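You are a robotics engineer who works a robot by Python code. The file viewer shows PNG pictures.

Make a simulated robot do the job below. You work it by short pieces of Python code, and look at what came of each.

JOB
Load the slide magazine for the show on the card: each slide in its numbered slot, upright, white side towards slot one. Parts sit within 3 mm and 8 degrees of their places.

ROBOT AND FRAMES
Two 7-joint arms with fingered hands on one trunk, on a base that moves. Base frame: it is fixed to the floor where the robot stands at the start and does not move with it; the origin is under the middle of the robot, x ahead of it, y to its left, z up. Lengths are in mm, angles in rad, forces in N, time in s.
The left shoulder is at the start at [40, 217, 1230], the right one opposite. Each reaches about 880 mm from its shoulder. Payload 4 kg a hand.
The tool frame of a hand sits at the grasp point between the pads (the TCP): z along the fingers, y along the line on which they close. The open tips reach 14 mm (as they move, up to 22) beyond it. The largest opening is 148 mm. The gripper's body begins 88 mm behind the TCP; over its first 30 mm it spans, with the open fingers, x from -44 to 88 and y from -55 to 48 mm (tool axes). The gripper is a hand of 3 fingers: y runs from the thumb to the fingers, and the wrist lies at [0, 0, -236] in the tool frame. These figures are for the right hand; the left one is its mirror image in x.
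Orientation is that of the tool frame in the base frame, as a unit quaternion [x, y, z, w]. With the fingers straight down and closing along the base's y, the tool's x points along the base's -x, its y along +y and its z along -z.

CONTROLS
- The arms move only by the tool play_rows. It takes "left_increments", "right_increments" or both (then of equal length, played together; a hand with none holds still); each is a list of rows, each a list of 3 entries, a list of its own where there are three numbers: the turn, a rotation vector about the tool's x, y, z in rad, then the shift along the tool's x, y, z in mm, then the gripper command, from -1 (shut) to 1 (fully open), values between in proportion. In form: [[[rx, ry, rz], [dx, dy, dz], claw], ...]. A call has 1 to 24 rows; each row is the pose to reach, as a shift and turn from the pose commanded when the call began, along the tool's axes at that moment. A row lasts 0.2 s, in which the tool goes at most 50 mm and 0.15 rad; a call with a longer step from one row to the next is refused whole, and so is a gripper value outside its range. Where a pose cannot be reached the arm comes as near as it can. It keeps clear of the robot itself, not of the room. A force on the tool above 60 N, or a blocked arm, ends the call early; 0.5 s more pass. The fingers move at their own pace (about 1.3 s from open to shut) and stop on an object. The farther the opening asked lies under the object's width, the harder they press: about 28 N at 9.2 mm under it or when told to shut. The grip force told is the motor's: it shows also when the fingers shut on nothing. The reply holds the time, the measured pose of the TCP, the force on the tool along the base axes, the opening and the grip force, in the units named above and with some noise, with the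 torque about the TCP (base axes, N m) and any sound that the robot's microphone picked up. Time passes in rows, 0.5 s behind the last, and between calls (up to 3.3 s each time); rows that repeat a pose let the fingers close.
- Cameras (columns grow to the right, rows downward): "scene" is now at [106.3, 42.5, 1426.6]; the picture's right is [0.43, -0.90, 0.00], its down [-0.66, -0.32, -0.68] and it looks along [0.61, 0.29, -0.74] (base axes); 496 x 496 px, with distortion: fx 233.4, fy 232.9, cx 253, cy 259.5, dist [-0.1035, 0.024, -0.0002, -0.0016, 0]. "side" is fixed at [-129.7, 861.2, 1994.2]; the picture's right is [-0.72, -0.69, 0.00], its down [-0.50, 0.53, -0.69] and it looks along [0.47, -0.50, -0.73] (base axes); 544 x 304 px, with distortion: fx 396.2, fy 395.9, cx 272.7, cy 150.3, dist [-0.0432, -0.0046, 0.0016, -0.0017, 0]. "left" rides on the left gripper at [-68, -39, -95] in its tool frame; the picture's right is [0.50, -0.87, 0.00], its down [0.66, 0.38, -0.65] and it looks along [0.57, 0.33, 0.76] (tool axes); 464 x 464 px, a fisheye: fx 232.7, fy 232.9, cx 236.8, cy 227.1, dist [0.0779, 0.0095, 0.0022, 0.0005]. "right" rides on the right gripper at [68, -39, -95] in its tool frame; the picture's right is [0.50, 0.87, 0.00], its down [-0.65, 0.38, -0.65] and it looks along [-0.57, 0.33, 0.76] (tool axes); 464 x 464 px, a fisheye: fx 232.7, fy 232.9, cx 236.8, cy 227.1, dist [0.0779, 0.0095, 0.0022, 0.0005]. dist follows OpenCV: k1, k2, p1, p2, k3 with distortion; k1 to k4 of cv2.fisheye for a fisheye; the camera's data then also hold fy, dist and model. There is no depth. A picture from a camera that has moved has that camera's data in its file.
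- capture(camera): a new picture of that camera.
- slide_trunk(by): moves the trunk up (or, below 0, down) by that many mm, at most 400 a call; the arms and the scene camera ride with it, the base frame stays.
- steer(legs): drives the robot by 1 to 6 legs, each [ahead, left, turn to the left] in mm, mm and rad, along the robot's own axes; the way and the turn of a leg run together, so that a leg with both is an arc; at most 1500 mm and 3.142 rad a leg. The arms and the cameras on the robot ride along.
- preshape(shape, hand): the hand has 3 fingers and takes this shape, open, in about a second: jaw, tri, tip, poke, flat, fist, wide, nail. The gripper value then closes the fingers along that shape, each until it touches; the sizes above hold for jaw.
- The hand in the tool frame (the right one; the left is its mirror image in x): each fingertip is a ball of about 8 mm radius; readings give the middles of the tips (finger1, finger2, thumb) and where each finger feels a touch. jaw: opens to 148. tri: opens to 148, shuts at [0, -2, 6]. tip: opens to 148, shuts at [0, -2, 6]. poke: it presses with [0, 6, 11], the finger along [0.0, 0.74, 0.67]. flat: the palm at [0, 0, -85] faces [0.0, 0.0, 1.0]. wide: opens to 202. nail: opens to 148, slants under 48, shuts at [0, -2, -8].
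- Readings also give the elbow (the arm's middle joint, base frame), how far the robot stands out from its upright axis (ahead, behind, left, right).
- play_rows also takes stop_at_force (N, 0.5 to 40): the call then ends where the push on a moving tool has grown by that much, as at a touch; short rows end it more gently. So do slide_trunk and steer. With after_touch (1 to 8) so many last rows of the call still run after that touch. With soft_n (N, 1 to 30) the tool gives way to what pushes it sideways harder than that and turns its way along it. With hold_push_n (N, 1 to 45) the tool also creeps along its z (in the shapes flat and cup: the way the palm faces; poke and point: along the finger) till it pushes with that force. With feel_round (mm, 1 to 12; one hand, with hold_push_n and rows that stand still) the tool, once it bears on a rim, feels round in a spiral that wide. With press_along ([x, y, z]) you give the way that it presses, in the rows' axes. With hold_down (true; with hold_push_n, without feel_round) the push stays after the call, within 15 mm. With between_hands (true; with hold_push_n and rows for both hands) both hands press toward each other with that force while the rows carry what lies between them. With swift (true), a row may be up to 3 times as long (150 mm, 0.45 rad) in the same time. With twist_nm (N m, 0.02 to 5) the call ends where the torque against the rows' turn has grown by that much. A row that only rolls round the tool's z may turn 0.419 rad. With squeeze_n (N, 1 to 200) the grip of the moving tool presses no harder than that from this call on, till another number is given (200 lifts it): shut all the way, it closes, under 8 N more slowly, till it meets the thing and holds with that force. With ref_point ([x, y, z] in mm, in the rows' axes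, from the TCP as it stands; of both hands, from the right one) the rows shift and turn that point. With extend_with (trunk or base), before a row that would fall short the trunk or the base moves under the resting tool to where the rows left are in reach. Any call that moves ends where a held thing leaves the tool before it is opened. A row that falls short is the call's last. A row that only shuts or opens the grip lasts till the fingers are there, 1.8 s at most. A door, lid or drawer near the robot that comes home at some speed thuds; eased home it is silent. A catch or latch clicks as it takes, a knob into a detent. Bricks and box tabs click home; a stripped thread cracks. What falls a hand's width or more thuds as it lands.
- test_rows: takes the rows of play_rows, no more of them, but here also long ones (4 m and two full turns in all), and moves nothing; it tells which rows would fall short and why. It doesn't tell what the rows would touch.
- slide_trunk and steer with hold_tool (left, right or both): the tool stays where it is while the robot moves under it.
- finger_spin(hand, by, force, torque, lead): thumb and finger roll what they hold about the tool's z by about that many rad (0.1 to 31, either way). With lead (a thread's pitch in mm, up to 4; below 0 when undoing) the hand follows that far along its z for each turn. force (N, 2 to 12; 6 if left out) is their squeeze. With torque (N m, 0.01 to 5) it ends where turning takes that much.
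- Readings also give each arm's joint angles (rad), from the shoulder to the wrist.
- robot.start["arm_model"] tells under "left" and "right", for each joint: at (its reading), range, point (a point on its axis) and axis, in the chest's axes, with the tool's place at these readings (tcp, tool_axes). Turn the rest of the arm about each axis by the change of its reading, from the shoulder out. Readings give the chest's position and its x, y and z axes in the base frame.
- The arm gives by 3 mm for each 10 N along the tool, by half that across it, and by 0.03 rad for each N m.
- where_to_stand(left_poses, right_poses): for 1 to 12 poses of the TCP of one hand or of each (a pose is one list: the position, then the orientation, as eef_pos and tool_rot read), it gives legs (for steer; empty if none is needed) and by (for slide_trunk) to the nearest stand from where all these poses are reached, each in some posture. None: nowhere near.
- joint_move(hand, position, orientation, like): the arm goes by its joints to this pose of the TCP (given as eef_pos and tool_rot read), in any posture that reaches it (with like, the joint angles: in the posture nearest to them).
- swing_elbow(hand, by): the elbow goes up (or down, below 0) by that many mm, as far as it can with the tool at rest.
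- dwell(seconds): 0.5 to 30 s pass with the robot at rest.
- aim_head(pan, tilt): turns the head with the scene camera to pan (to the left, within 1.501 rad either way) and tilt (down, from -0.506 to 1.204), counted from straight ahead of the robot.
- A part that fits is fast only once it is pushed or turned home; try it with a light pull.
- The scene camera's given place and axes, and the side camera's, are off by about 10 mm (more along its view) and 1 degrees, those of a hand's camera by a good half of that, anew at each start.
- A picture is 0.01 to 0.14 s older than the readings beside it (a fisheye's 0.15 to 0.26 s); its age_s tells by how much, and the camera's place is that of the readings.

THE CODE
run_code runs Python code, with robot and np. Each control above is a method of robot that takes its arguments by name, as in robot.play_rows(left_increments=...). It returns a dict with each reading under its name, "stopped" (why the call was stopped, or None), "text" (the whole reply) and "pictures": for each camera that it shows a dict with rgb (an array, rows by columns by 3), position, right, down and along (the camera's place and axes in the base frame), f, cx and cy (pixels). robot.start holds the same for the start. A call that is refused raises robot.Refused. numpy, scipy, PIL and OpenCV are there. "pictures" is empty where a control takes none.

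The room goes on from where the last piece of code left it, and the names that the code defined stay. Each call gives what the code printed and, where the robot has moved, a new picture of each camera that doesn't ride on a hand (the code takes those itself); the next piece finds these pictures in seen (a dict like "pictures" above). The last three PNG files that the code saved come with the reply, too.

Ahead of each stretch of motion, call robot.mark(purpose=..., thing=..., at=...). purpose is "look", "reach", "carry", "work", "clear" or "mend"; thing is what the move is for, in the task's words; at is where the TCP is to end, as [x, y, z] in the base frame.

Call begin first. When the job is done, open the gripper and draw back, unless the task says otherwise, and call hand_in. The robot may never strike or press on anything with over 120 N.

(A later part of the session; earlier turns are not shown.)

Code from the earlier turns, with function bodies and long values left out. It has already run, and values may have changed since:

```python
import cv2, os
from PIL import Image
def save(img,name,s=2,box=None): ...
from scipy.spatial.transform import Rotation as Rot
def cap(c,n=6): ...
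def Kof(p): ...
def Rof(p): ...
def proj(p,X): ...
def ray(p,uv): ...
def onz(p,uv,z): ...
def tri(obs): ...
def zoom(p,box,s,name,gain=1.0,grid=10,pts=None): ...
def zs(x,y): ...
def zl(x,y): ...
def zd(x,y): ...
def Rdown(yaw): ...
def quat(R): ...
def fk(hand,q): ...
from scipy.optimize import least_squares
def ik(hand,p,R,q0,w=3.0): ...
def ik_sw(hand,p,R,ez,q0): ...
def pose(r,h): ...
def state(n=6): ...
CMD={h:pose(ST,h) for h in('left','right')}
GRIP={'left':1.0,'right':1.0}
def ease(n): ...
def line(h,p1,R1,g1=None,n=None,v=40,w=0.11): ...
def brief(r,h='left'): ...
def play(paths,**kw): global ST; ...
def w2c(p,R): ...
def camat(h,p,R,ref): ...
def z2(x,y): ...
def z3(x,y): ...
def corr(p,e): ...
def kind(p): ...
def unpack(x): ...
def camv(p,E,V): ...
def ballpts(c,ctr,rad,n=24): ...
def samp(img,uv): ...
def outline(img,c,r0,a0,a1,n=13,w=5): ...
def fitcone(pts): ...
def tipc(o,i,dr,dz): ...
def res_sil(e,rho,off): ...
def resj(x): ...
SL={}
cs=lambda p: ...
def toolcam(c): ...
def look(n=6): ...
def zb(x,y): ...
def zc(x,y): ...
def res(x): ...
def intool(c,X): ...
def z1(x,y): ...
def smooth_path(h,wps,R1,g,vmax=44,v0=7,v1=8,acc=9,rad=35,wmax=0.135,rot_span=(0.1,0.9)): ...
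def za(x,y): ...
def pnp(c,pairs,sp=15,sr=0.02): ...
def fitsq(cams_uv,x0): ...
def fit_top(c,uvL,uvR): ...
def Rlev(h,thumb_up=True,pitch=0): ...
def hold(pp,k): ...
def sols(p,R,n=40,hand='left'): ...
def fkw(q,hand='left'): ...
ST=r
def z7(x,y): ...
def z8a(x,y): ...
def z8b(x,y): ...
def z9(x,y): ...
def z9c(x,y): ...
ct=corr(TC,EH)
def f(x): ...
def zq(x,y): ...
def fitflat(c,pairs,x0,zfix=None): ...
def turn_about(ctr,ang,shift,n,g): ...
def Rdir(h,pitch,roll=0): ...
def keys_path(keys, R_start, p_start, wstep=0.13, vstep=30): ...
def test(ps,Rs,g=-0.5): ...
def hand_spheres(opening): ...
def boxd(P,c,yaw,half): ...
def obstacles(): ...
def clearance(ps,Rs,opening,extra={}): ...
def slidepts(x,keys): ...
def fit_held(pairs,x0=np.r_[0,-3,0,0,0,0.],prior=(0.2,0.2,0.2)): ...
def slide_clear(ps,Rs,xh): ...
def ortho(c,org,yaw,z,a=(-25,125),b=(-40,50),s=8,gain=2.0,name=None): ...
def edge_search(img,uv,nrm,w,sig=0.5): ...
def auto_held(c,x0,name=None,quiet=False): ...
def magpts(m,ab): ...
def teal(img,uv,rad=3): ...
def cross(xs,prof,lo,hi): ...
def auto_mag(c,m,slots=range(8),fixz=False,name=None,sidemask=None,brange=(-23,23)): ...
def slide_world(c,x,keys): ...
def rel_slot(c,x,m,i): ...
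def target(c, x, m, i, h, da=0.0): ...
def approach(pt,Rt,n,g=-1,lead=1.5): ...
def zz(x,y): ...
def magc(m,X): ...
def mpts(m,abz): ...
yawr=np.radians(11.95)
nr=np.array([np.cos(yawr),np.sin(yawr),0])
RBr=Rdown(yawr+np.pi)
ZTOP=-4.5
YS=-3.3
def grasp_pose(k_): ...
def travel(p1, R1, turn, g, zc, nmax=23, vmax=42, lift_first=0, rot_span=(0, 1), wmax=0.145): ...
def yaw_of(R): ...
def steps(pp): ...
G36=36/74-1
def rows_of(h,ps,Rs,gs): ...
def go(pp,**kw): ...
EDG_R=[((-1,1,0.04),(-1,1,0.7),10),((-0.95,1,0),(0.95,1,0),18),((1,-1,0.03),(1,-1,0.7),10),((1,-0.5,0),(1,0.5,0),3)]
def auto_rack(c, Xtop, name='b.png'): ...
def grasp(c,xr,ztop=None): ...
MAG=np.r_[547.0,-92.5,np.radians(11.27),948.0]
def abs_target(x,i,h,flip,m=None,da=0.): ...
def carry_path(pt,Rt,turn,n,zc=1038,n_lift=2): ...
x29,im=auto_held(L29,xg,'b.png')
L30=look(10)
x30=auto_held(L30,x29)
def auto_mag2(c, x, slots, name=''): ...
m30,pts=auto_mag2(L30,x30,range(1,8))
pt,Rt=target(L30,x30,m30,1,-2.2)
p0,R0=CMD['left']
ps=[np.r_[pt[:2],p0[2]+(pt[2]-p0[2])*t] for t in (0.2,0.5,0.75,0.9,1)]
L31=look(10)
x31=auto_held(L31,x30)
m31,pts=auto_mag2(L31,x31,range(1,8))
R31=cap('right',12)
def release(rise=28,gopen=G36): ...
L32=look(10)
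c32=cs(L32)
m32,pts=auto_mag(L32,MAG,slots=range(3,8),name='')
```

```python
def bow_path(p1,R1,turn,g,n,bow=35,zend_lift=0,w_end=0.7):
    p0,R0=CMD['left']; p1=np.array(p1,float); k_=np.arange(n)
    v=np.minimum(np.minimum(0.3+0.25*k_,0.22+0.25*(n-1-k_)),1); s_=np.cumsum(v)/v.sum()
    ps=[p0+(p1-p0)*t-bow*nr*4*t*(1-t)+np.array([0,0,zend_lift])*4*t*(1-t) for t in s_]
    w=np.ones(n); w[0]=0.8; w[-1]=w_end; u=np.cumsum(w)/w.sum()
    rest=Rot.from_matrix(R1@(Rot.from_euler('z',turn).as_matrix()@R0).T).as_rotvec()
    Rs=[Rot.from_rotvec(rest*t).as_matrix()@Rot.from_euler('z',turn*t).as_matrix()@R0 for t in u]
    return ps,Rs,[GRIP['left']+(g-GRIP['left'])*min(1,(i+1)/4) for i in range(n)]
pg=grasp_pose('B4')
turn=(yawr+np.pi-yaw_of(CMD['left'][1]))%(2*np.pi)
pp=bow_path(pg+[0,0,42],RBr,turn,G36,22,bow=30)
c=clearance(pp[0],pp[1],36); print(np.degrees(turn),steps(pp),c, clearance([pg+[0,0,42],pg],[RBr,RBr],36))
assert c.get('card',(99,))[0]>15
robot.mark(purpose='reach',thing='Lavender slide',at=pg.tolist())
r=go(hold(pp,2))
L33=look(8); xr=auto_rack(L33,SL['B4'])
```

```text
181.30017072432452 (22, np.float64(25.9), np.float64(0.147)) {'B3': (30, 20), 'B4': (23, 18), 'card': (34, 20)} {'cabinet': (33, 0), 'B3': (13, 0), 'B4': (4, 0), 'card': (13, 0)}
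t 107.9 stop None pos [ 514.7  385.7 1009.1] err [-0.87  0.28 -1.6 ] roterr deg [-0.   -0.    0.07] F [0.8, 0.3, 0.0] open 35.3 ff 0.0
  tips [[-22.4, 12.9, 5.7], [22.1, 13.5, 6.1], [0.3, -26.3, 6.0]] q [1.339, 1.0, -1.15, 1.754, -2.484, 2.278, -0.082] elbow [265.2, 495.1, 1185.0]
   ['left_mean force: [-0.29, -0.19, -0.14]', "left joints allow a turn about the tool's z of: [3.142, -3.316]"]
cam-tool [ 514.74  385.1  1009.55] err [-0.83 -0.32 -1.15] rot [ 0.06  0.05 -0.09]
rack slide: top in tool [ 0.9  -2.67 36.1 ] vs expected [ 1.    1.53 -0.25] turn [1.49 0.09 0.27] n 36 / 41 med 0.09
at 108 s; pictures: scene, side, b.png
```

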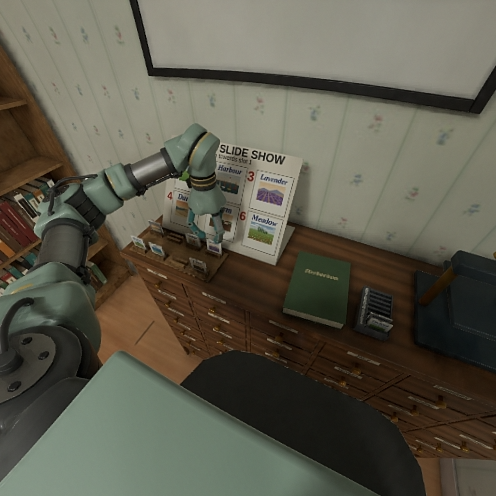

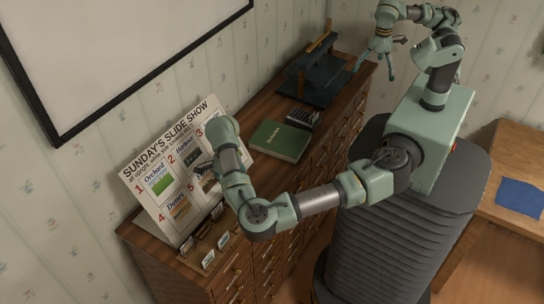

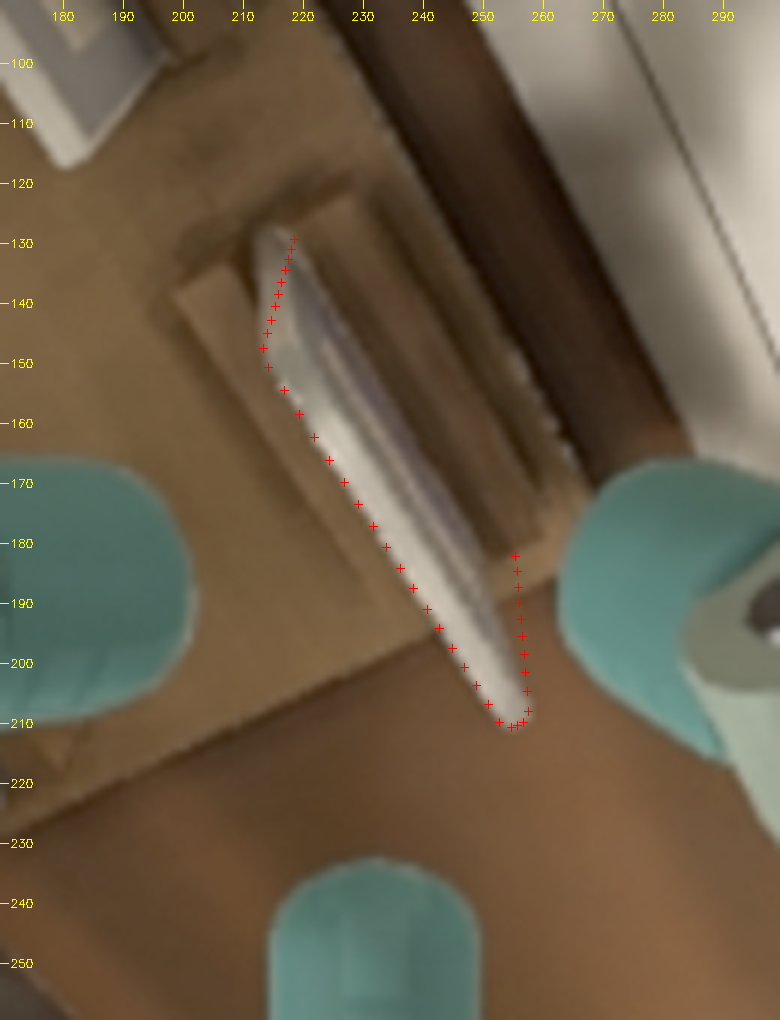

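```python
def auto_rack(c,Xtop,name='b.png',lean=0.):
    p,R=toolcam(c); img=c['rgb']
    flip=np.dot(R[:,1],nr)<0; Rs_=R.T@Rdown(yawr+(np.pi if flip else 0))@Rot.from_rotvec([lean,0,0]).as_matrix()
    x=np.r_[R.T@(Xtop-p),Rot.from_matrix(Rs_).as_rotvec()]; x_in=x.copy()
    K=np.vstack([np.array(a)+np.linspace(0,1,n)[:,None]*(np.array(b)-np.array(a)) for a,b,n in EDG_R]); dK=np.vstack([np.tile((np.array(b)-np.array(a))*0.01,(n,1)) for a,b,n in EDG_R])
    v=img.astype(int); mk=cv2.dilate((v[...,1]-v[...,0]>14).astype(np.uint8)&(v[...,2]-v[...,0]>8).astype(np.uint8),np.ones((5,5),np.uint8))
    for w in (3.0,2.2,1.5,1.2):
        uv=proj(ct,slidepts(x,K)); tg=proj(ct,slidepts(x,K+dK))-uv; tg/=np.linalg.norm(tg,axis=1)[:,None]; nr_=np.c_[-tg[:,1],tg[:,0]]
        q,g,ok=edge_search(img,uv,nr_,w); u=np.round(uv).astype(int); ok&=(g>4)&(mk[u[:,1],u[:,0]]==0)
        f=lambda y: np.r_[((proj(ct,slidepts(y,K))-q)*nr_).sum(1)[ok]/0.3,(y[3:]-x_in[3:])/np.array([0.05,0.004,0.02]),(y[:3]-x_in[:3])/np.array([4,4,1.5])]
        s=least_squares(f,x,loss='cauchy',x_scale='jac'); x=s.x
    print('rack slide: top in tool',x[:3],'vs expected',x[:3]-x_in[:3],'turn',np.degrees(x[3:]),'n',ok.sum(),'/',len(ok),'med',np.round(np.median(np.abs(s.fun[:-6]))*.3,2))
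    im=zoom(c,(170,90,300,260),6,name,1.5,10,proj(ct,slidepts(x,K))); return x
xr=auto_rack(L33,SL['B4']-1.2*nr,'a.png',np.radians(-6))
xr2=xr.copy(); xr2[1]+=-np.sin(xr[3])*14
r=grasp(L33,xr2,ztop=-4.2)
L34=look(6); x34,im=auto_held(L34,np.r_[0,YS,ZTOP,np.radians(-3),0,0],'b.png')
```

```text
rack slide: top in tool [ 1.7  -2.46 37.16] vs expected [1.8  0.54 0.81] turn [-7.07  0.05  0.22] n 41 / 41 med 0.1
t 110.7 stop None pos [513.3 382.4 969. ] err [-0.08 -0.87 -0.34] roterr deg [-0.   -0.    0.29] F [-0.1, -0.2, 0.4] open 0.8 ff 4.2
  tips [[-7.5, 5.5, 6.3], [6.2, 5.5, 7.9], [0.5, -10.8, 6.3]] q [1.232, 1.0, -1.129, 1.766, -2.489, 2.182, -0.026] elbow [257.6, 499.6, 1164.0]
   ['left_mean force: [0.05, -0.04, 0.26]', 'left_touch: [[-3.5, 0.5, 5.6], [2.3, -0.2, 7.0], [0.6, -5.0, 5.5]]', "left joints allow a turn about the tool's z of: [3.142, -3.316]"]
cam-tool [514.05 382.47 969.77] err [ 0.68 -0.79  0.43] rot [0.03 0.02 0.33]
held: top [-2.12 -4.77 -4.72] turn [-6.41 -0.39  0.34] bottom mid [-2.48  0.81 44.97] rms px 0.1 n 52 / 52
at 111 s; pictures: scene, side, a.png, b.png
```

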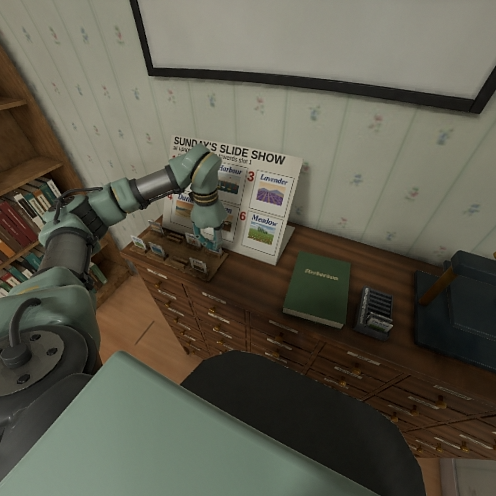

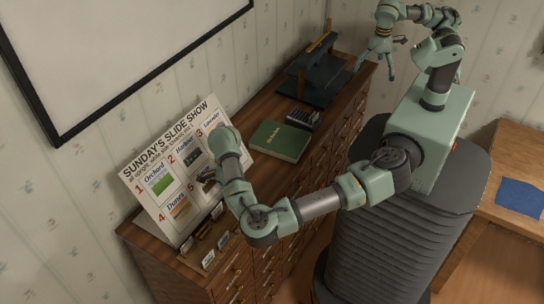

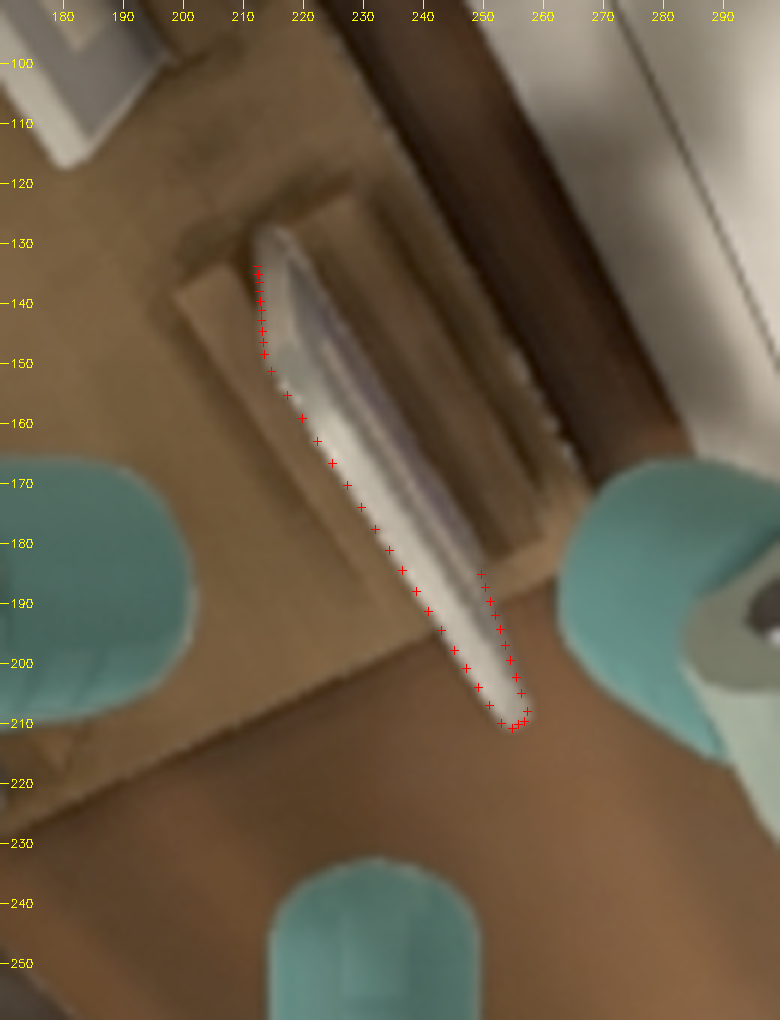

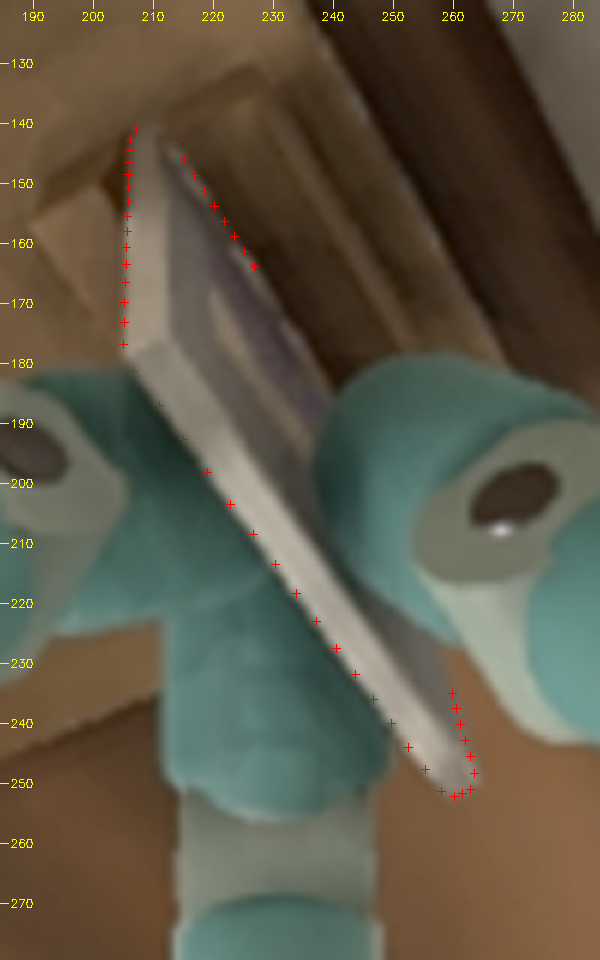

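```python
xg=np.r_[-2.2,-4,-5,np.radians(-3.5),0,0]
pt,Rt=abs_target(xg,2,42,True)
robot.mark(purpose='carry',thing='Lavender slide to slot 3',at=abs_target(xg,2,-2,True)[0].tolist())
pp=carry_path(pt,Rt,0,21,zc=1036,n_lift=3)
RACK=['B1','B3','F1','F2','F4']
print(steps(pp),clearance(pp[0],pp[1],3),slide_clear(pp[0],pp[1],xg))
r=go(hold(pp,1))
L35=look(8); x35,im=auto_held(L35,xg,'b.png')
m35,pts=auto_mag2(L35,x35,range(3,8)); print(rel_slot(L35,x35,m35,2))
zoom(L35,(150,30,400,260),4,'a.png',1.9,10,pts)
```

```text
(21, np.float64(30.8), np.float64(0.004)) {'cabinet': (39, 0), 'B3': (25, 0), 'card': (31, 0)} {'cabinet': (11, 0), 'book': (39, 12), 'B3': (24, 2)}
t 116.1 stop None pos [ 572.   -90.1 1036.1] err [ 0.73 -0.19  1.33] roterr deg [-0.17 -0.1  -0.15] F [0.0, -0.4, -1.0] open 0.9 ff 3.9
  tips [[-7.5, 5.5, 6.3], [6.6, 4.7, 6.0], [0.3, -9.8, 5.7]] q [1.559, -0.094, -1.389, 1.468, -2.429, 2.173, 0.801] elbow [468.5, 172.0, 1227.6]
   ['left_touch: [-, [2.6, 1.0, 7.3], [-0.4, -5.2, 6.1]]', "left joints allow a turn about the tool's z of: [4.014, -2.443]"]
cam-tool [ 570.66  -90.74 1035.45] err [-0.61 -0.83  0.68] rot [-0.2  -0.01  0.01]
held: top [-2.41 -3.93 -5.35] turn [-4.36 -0.21  0.21] bottom mid [-2.6  -0.13 44.5 ] rms px 0.09 n 52 / 52
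mag [546.19 -92.54] yaw 11.49 z 948.2 n 120 31 med 0.2
[[ -0.65  24.33  42.83]
 [ -1.02 -25.67  42.82]
 [ -0.06  -0.69  92.82]]
at 116 s; pictures: scene, side, b.png, a.png
```

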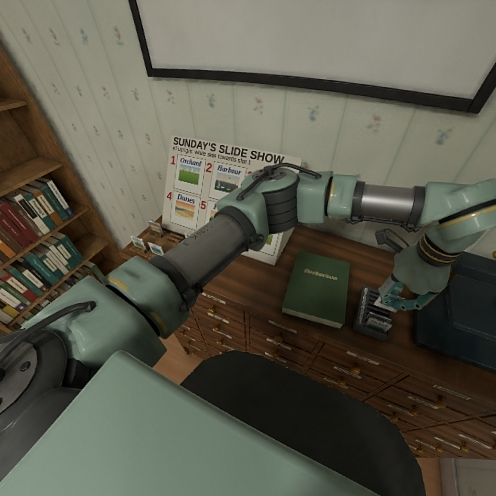

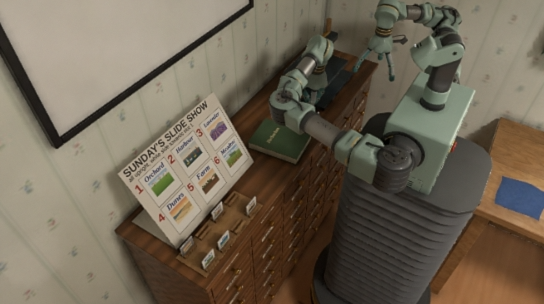

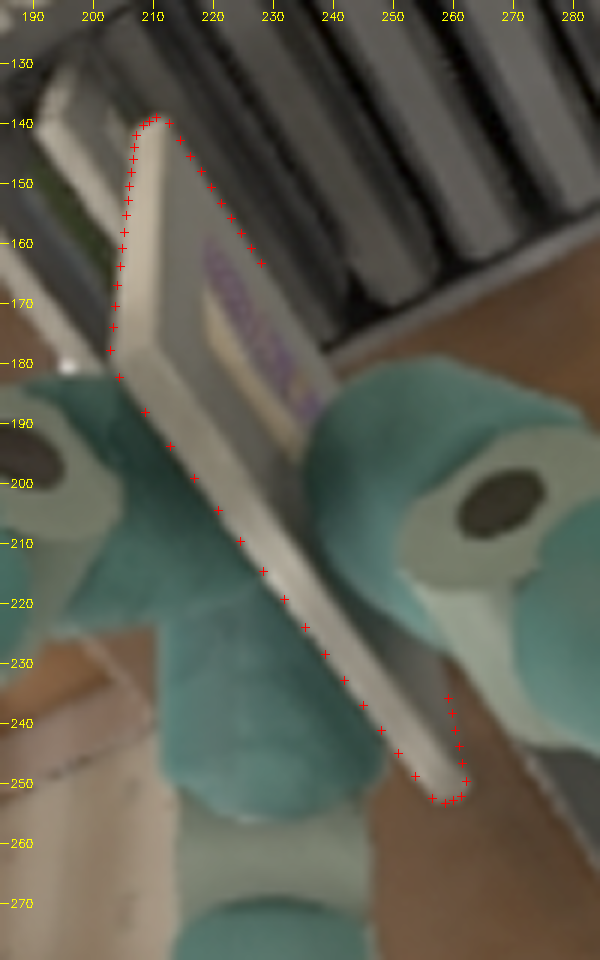

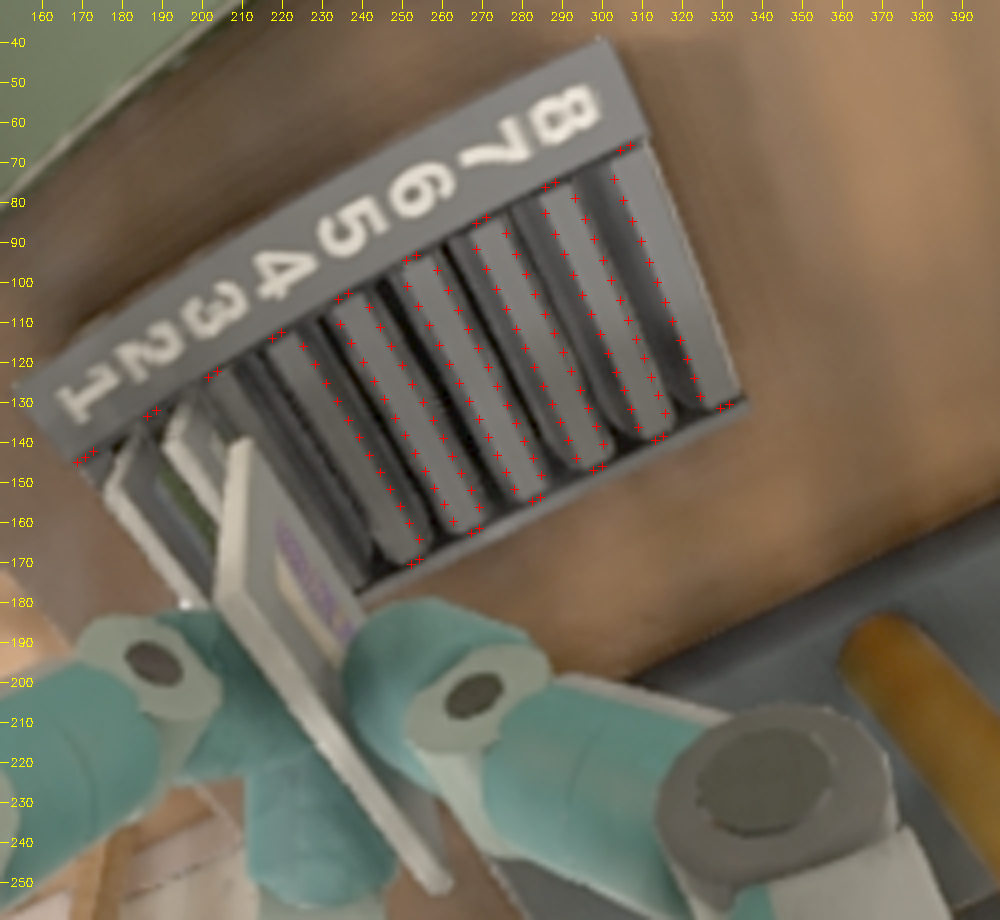

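```python
def finger_gap(p,R,m,i):
    # room between the fingertip balls and the top of the slide in slot i
    B_=magc(m,p+np.array([[-9.3,6.2,6.8],[9.3,6.2,6.8],[0,-13.5,6.8]])@R.T)
    da=np.maximum(np.abs(B_[:,0]-14*i)-1.5,0); return (np.hypot(da,B_[:,2]-25.3)-10.3).min()
def insert_target(c,x,m,i,lean=np.radians(1.5),gap=0.0):
    p,R=toolcam(c); pc,Rc=CMD['left']
    flip=np.dot(R[:2,1],[np.cos(m[2]),np.sin(m[2])])<0
    l_=np.array([-np.sin(m[2]),np.cos(m[2]),0])
    Rt=Rot.from_rotvec(l_*lean).as_matrix()@Rdown(m[2]+(np.pi if flip else 0))@Rot.from_rotvec(x[3:]).as_matrix().T
    for h in np.arange(-12,6,0.1):
        pt=magpts(m,[14*i+0.2,0])[0]+[0,0,h]-Rt@slidepts(x,[(0,0,1)])[0]
        if magc(m,pt)[0,2]>36 and finger_gap(pt,Rt,m,i-1)>=gap: break
    print('depth in mouth',round(-h,1))
    return pc+(pt-p),Rt@R.T@Rc
def lower(pt,Rt):
    p0,R0=CMD['left']; rv=Rot.from_matrix(Rt@R0.T).as_rotvec()
    fz=[0.14,0.42,0.7,0.87,0.96,1]; fx=[0.35,0.8,1,1,1,1]
    return go(hold(([np.r_[(p0+(pt-p0)*a)[:2],p0[2]+(pt[2]-p0[2])*b] for a,b in zip(fx,fz)],[Rot.from_rotvec(rv*a).as_matrix()@R0 for a in fx],[-1]*6),2))
pt,Rt=insert_target(L35,x35,m35,2,gap=0.3); print(pt)
r=lower(pt,Rt)
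L36=look(10); x36=auto_held(L36,x35)
m36,pts=auto_mag2(L36,x36,range(3,8)); print(rel_slot(L36,x36,m36,2),'finger gap',finger_gap(*toolcam(L36),m36,1))
zoom(L36,(150,50,350,270),5,'a.png',1.9,10,pts)
```

```text
depth in mouth 2.4
[572.64 -88.95 989.57]
t 118.1 stop None pos [572.  -89.2 990.1] err [-0.64 -0.25  0.53] roterr deg [ 0.2  -0.02  0.08] F [0.3, 0.3, -0.2] open 0.9 ff 3.7
  tips [[-7.5, 5.5, 6.3], [6.6, 4.7, 6.0], [0.3, -9.8, 5.7]] q [1.477, -0.093, -1.431, 1.459, -2.459, 2.11, 0.829] elbow [466.0, 169.6, 1194.3]
   ['left_mean force: [0.33, -0.39, -0.01]', 'left_touch: [-, [3.2, 0.8, 6.6], [-0.6, -4.7, 6.1]]', "left joints allow a turn about the tool's z of: [4.014, -2.443]"]
cam-tool [571.31 -89.99 989.09] err [-1.32 -1.04 -0.48] rot [ 0.09  0.1  -0.06]
held: top [-2.95 -4.4  -6.55] turn [-3.82 -1.79  0.83] bottom mid [-4.53 -1.08 43.31] rms px 0.11 n 52 / 52
mag [545.29 -94.35] yaw 11.53 z 947.52 n 111 26 med 0.11
[[  1.87  28.67  -0.8 ]
 [  1.26 -21.3   -2.46]
 [  2.44   2.02  48.33]] finger gap 0.14586446368840278
at 118 s; pictures: scene, side, a.png
```

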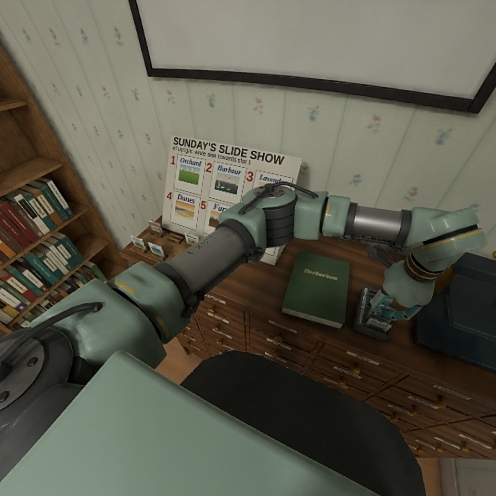

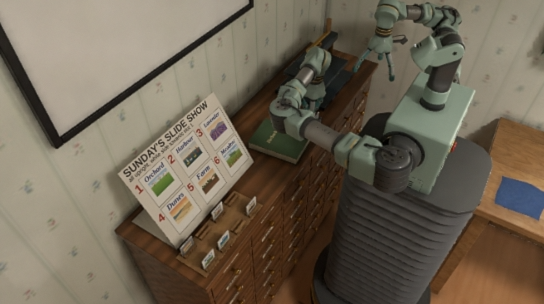

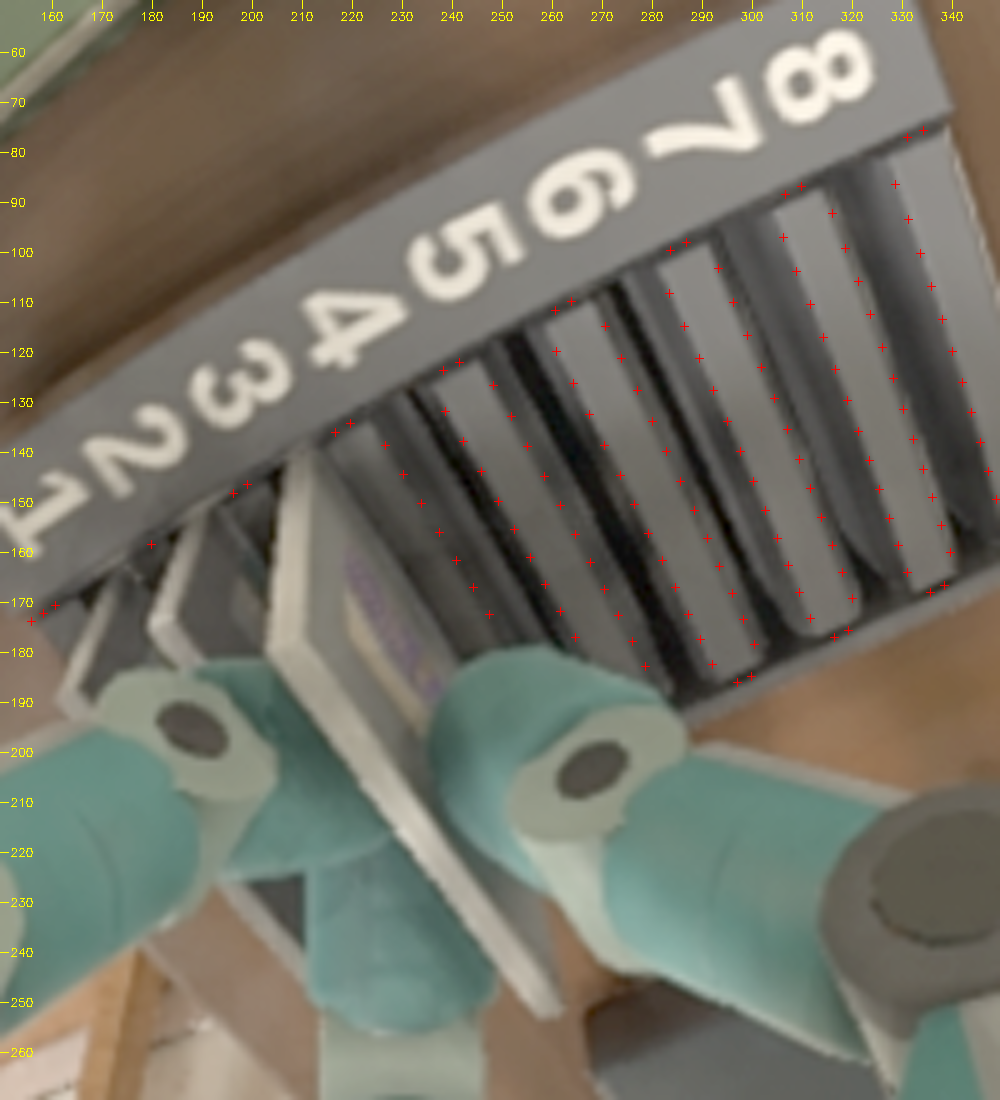

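```python
i1=zoom(L35,(190,125,275,265),7,None,1.6,10,proj(ct,slidepts(x35,[(a,b,d) for a in(-1,1) for b in(-1,1) for d in(0,1)])))
i2=zoom(L36,(190,125,275,265),7,None,1.6,10,proj(ct,slidepts(x35,[(a,b,d) for a in(-1,1) for b in(-1,1) for d in(0,1)])))
Image.fromarray(np.hstack([i1,i2])).save('a.png')
print(rel_slot(L36,x35,m36,2))
mm,_=auto_mag(L36,m36,slots=range(4,8),name=''); print(rel_slot(L36,x35,mm,2))
raw,A,B,im=ortho(cs(L36),mm,mm[2],mm[3],a=(0,110),b=(-35,45),s=11,gain=1.9,name='b.png')
```

```text
[[  0.72  26.75  -2.74]
 [  0.62 -23.24  -3.  ]
 [  2.02   1.49  47.11]]
mag [545.09 -94.26] yaw 11.62 z 948.02 n 94 25 med 0.16
[[  0.94  26.58  -3.24]
 [  0.77 -23.42  -3.51]
 [  2.21   1.3   46.61]]
at 118 s; pictures: a.png, b.png
```

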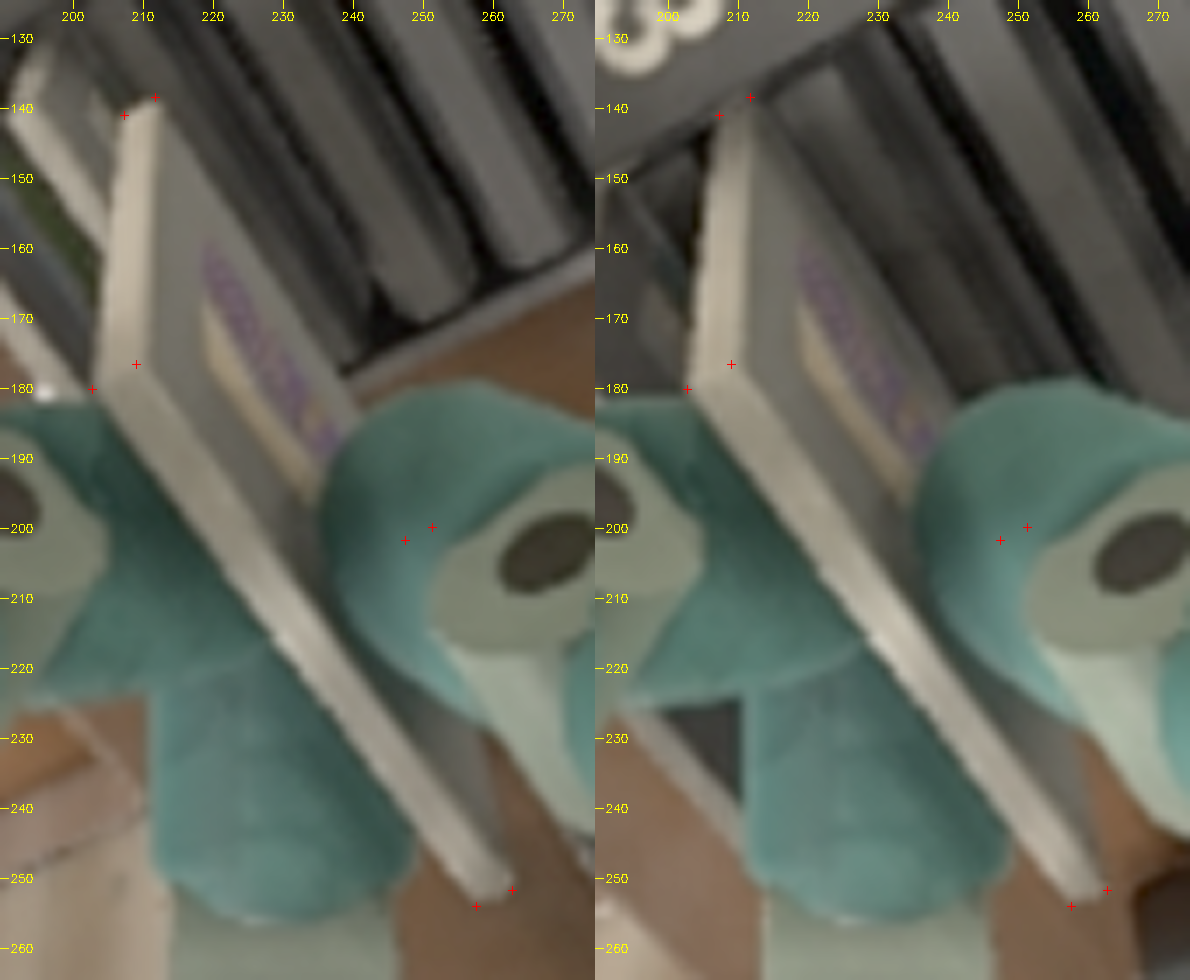

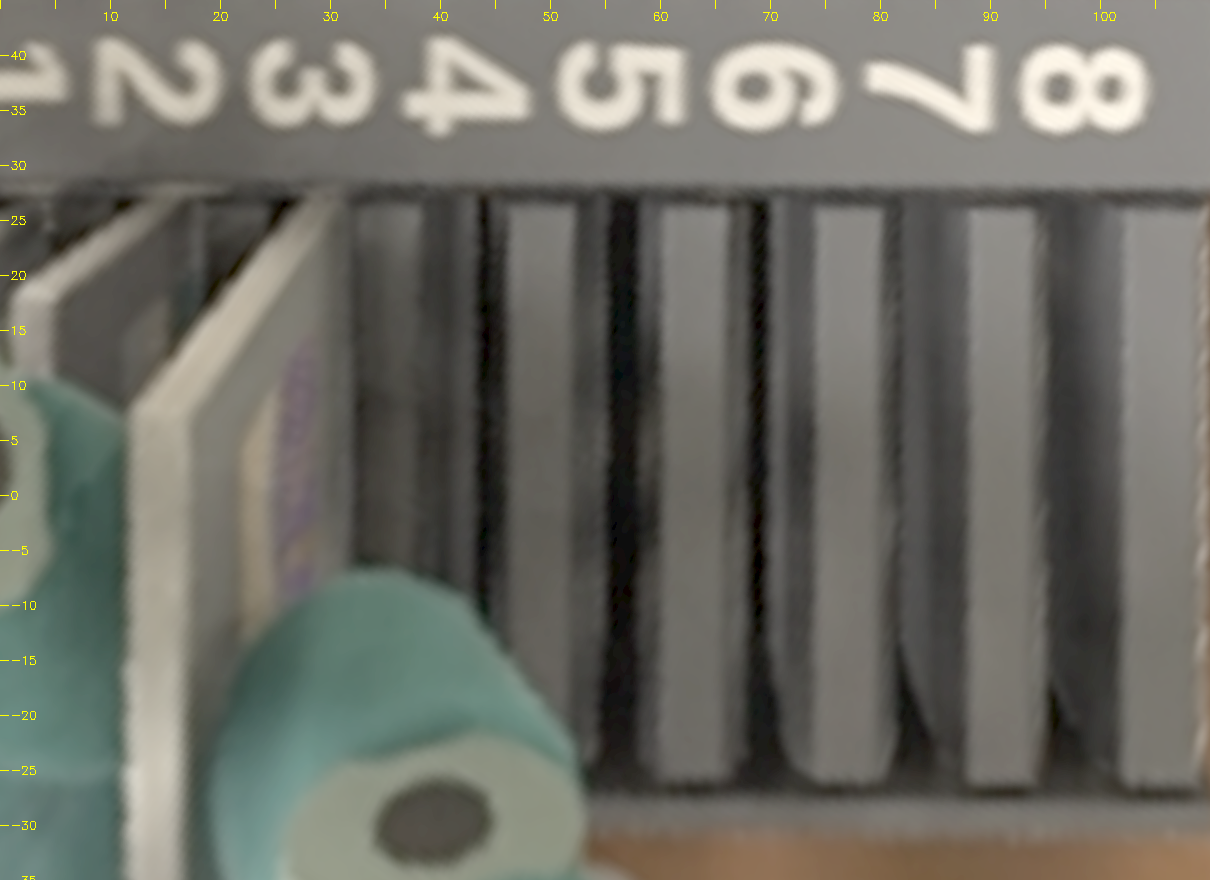

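```python
def release(shift=(0,0),rise=28,gopen=G36):
    p0,R0=CMD['left']; G8=8/74-1
    n_=np.array([np.cos(MAG[2]),np.sin(MAG[2]),0]); l_=np.array([-n_[1],n_[0],0]); p1=p0+shift[0]*n_+shift[1]*l_
    ps=[p1,p1,p1+[0,0,1],p1+[0,0,0.3*rise],p1+[0,0,0.7*rise],p1+[0,0,rise]]; gs=[G8,G8,14/74-1,26/74-1,gopen,gopen]
    if np.hypot(*shift)>0.3: ps=[p1,p1]+ps; gs=[-1,-1]+gs
    return go(hold((ps,[R0]*len(ps),gs),1))
robot.mark(purpose='clear',thing='Lavender slide in slot 3',at=(CMD['left'][0]+[0,0,28]).tolist())
r=release((-0.5,-1.2))
L37=look(10); c37=cs(L37)
m37,pts=auto_mag(L37,MAG,slots=range(4,8),name='')
zoom(L37,(140,50,340,240),6,'a.png',1.9,10,proj(c37,mpts(m37,[(14*i+a,b,25.3) for i in(0,1,2) for a in(-1.5,1.5) for b in(-25,25)])))
```

```text
t 120.6 stop None pos [ 572.2  -90.5 1016.1] err [-0.18 -0.27 -1.47] roterr deg [ 0.2  -0.02  0.08] F [-0.1, -0.6, 0.1] open 37.4 ff 0.0
  tips [[-22.2, 13.2, 5.5], [22.7, 13.1, 5.3], [-0.1, -26.6, 6.4]] q [1.531, -0.096, -1.412, 1.454, -2.426, 2.14, 0.815] elbow [467.5, 168.9, 1213.2]
   ["left joints allow a turn about the tool's z of: [4.014, -2.443]"]
cam-tool [ 571.04  -90.17 1016.82] err [-1.34  0.06 -0.74] rot [0.08 0.17 0.13]
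mag [545.32 -93.7 ] yaw 11.6 z 949.66 n 93 25 med 0.17
at 121 s; pictures: scene, side, a.png
```

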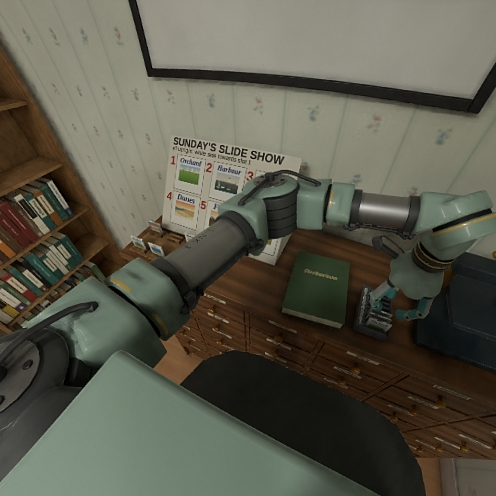

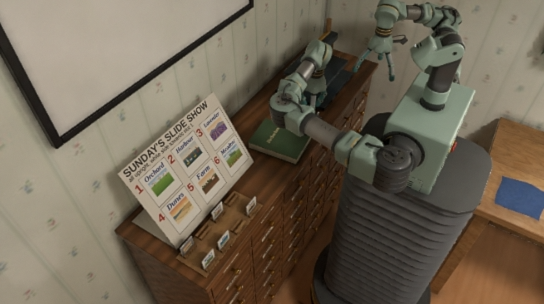

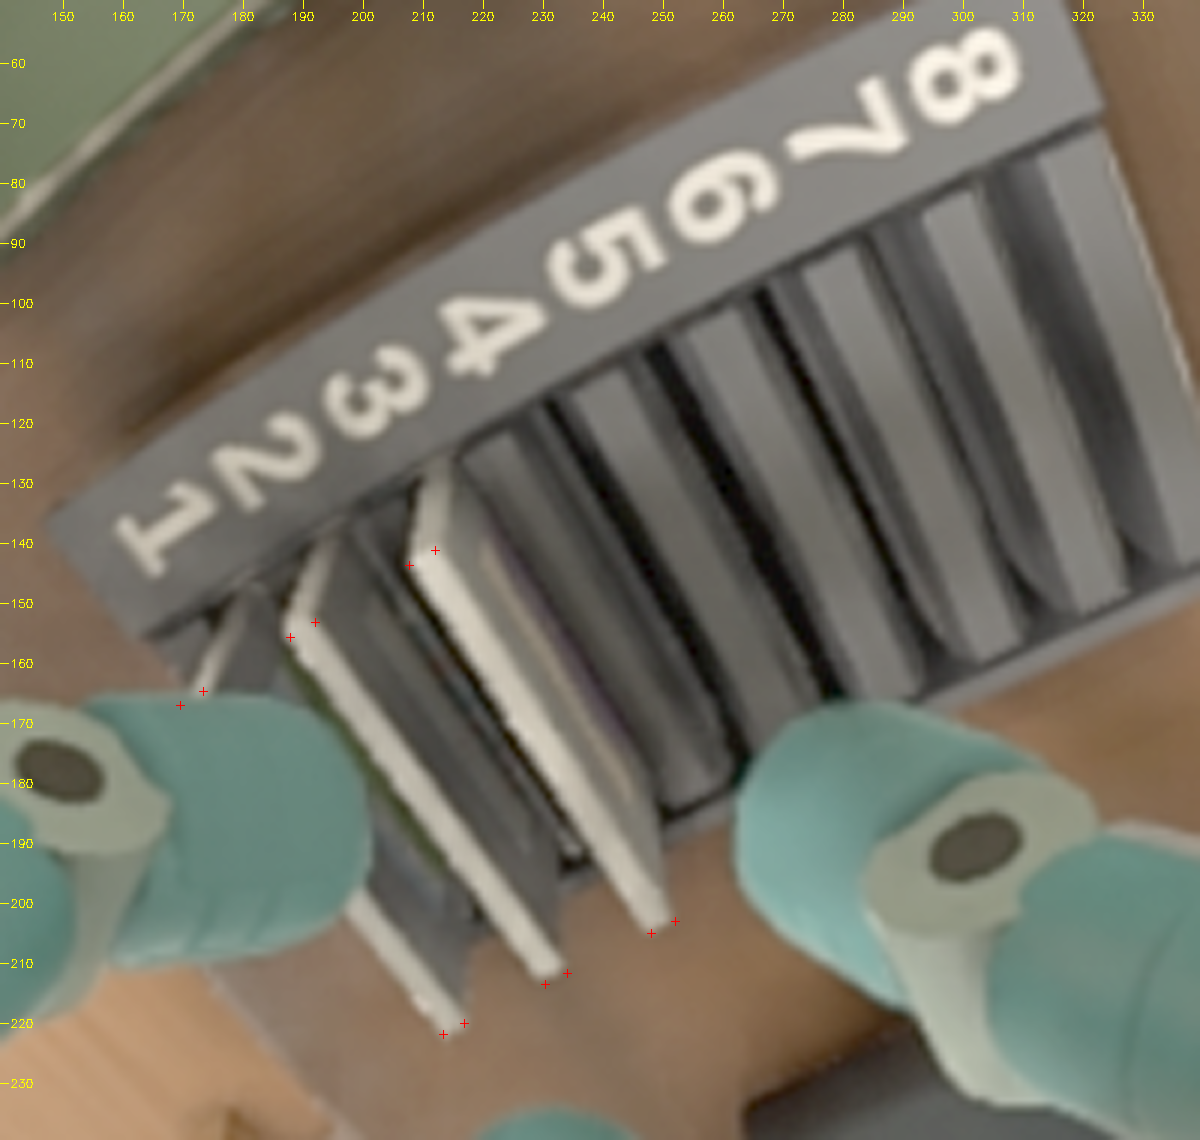

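```python
pg=grasp_pose('B1')
pp=bow_path(pg+[0,0,42],RBr,0,G36,20,bow=10,zend_lift=4)
c=clearance(pp[0],pp[1],36); print(steps(pp),c,clearance([pg+[0,0,42],pg],[RBr,RBr],36))
assert c.get('card',(99,))[0]>15
robot.mark(purpose='reach',thing='Dunes slide',at=pg.tolist())
r=go(hold(pp,2))
L38=look(8); xr=auto_rack(L38,SL['B1'])
```

```text
(20, np.float64(41.3), np.float64(0.003)) {'B1': (23, 18), 'B3': (25, 13), 'F4': (41, 10), 'card': (38, 18)} {'cabinet': (34, 0), 'B1': (4, 0), 'card': (17, 0)}
t 126.0 stop None pos [ 464.5  602.2 1011.8] err [0.09 0.3  0.96] roterr deg [-0.23 -0.11  0.07] F [0.1, 0.5, 0.3] open 37.4 ff 0.0
  tips [[-22.2, 13.2, 5.5], [22.7, 13.1, 5.3], [-0.1, -26.6, 6.4]] q [1.635, 1.223, -1.557, 1.232, -2.244, 2.019, -0.635] elbow [194.2, 522.1, 1228.0]
   ['left_mean force: [0.21, 0.08, -0.19]', "left joints allow a turn about the tool's z of: [2.443, -3.84]"]
cam-tool [ 463.5   601.45 1011.66] err [-0.92 -0.45  0.83] rot [-0.2  -0.    0.19]
rack slide: top in tool [ 1.36 -3.96 36.5 ] vs expected [ 1.73  0.36 -1.83] turn [ 0.36 -0.22  0.47] n 41 / 41 med 0.1
at 126 s; pictures: scene, side, b.png
```

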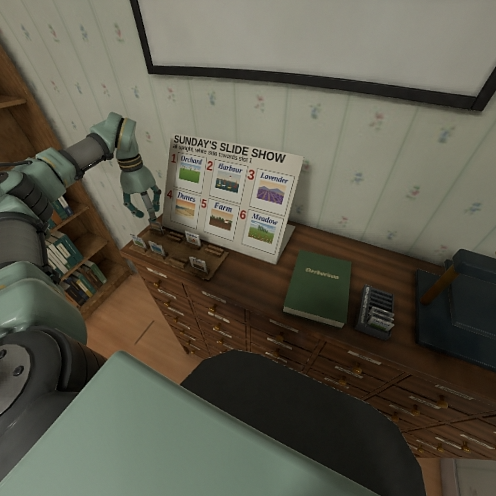

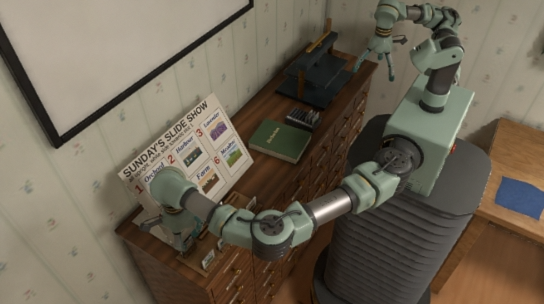

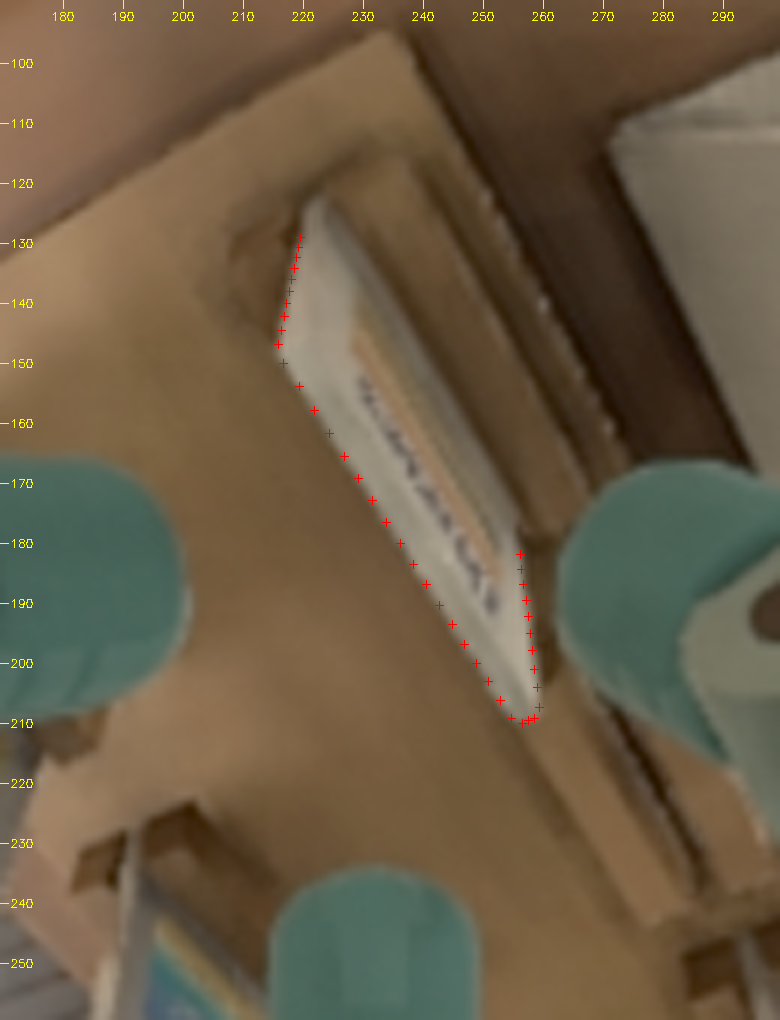

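```python
xr2=xr.copy(); xr2[0]-=1.8
r=grasp(L38,xr2,ztop=-4.2)
L39=look(6); x39,im=auto_held(L39,np.r_[0,YS,ZTOP,np.radians(-1),0,0],'b.png')
```

```text
t 128.9 stop None pos [465.4 602.9 970.1] err [ 0.43  0.58 -0.04] roterr deg [-0.25  0.06  0.13] F [-0.2, 0.5, -0.6] open 2.1 ff 3.7
  tips [[-6.1, 3.6, 6.6], [6.9, 4.0, 6.5], [-0.9, -11.8, 6.7]] q [1.524, 1.22, -1.529, 1.227, -2.19, 1.895, -0.581] elbow [194.9, 526.5, 1211.3]
   ['left_mean force: [-0.04, 0.01, 0.14]', 'left_touch: [[-2.8, 1.0, 5.9], -, [0.1, -6.1, 5.0]]', "left joints allow a turn about the tool's z of: [2.443, -3.84]"]
cam-tool [465.15 602.69 970.21] err [0.18 0.37 0.07] rot [-0.08  0.01  0.1 ]
held: top [ 1.25 -4.39 -3.59] turn [-2.7   0.1  -0.09] bottom mid [ 1.34 -2.03 46.35] rms px 0.09 n 52 / 52
at 129 s; pictures: scene, side, b.png
```

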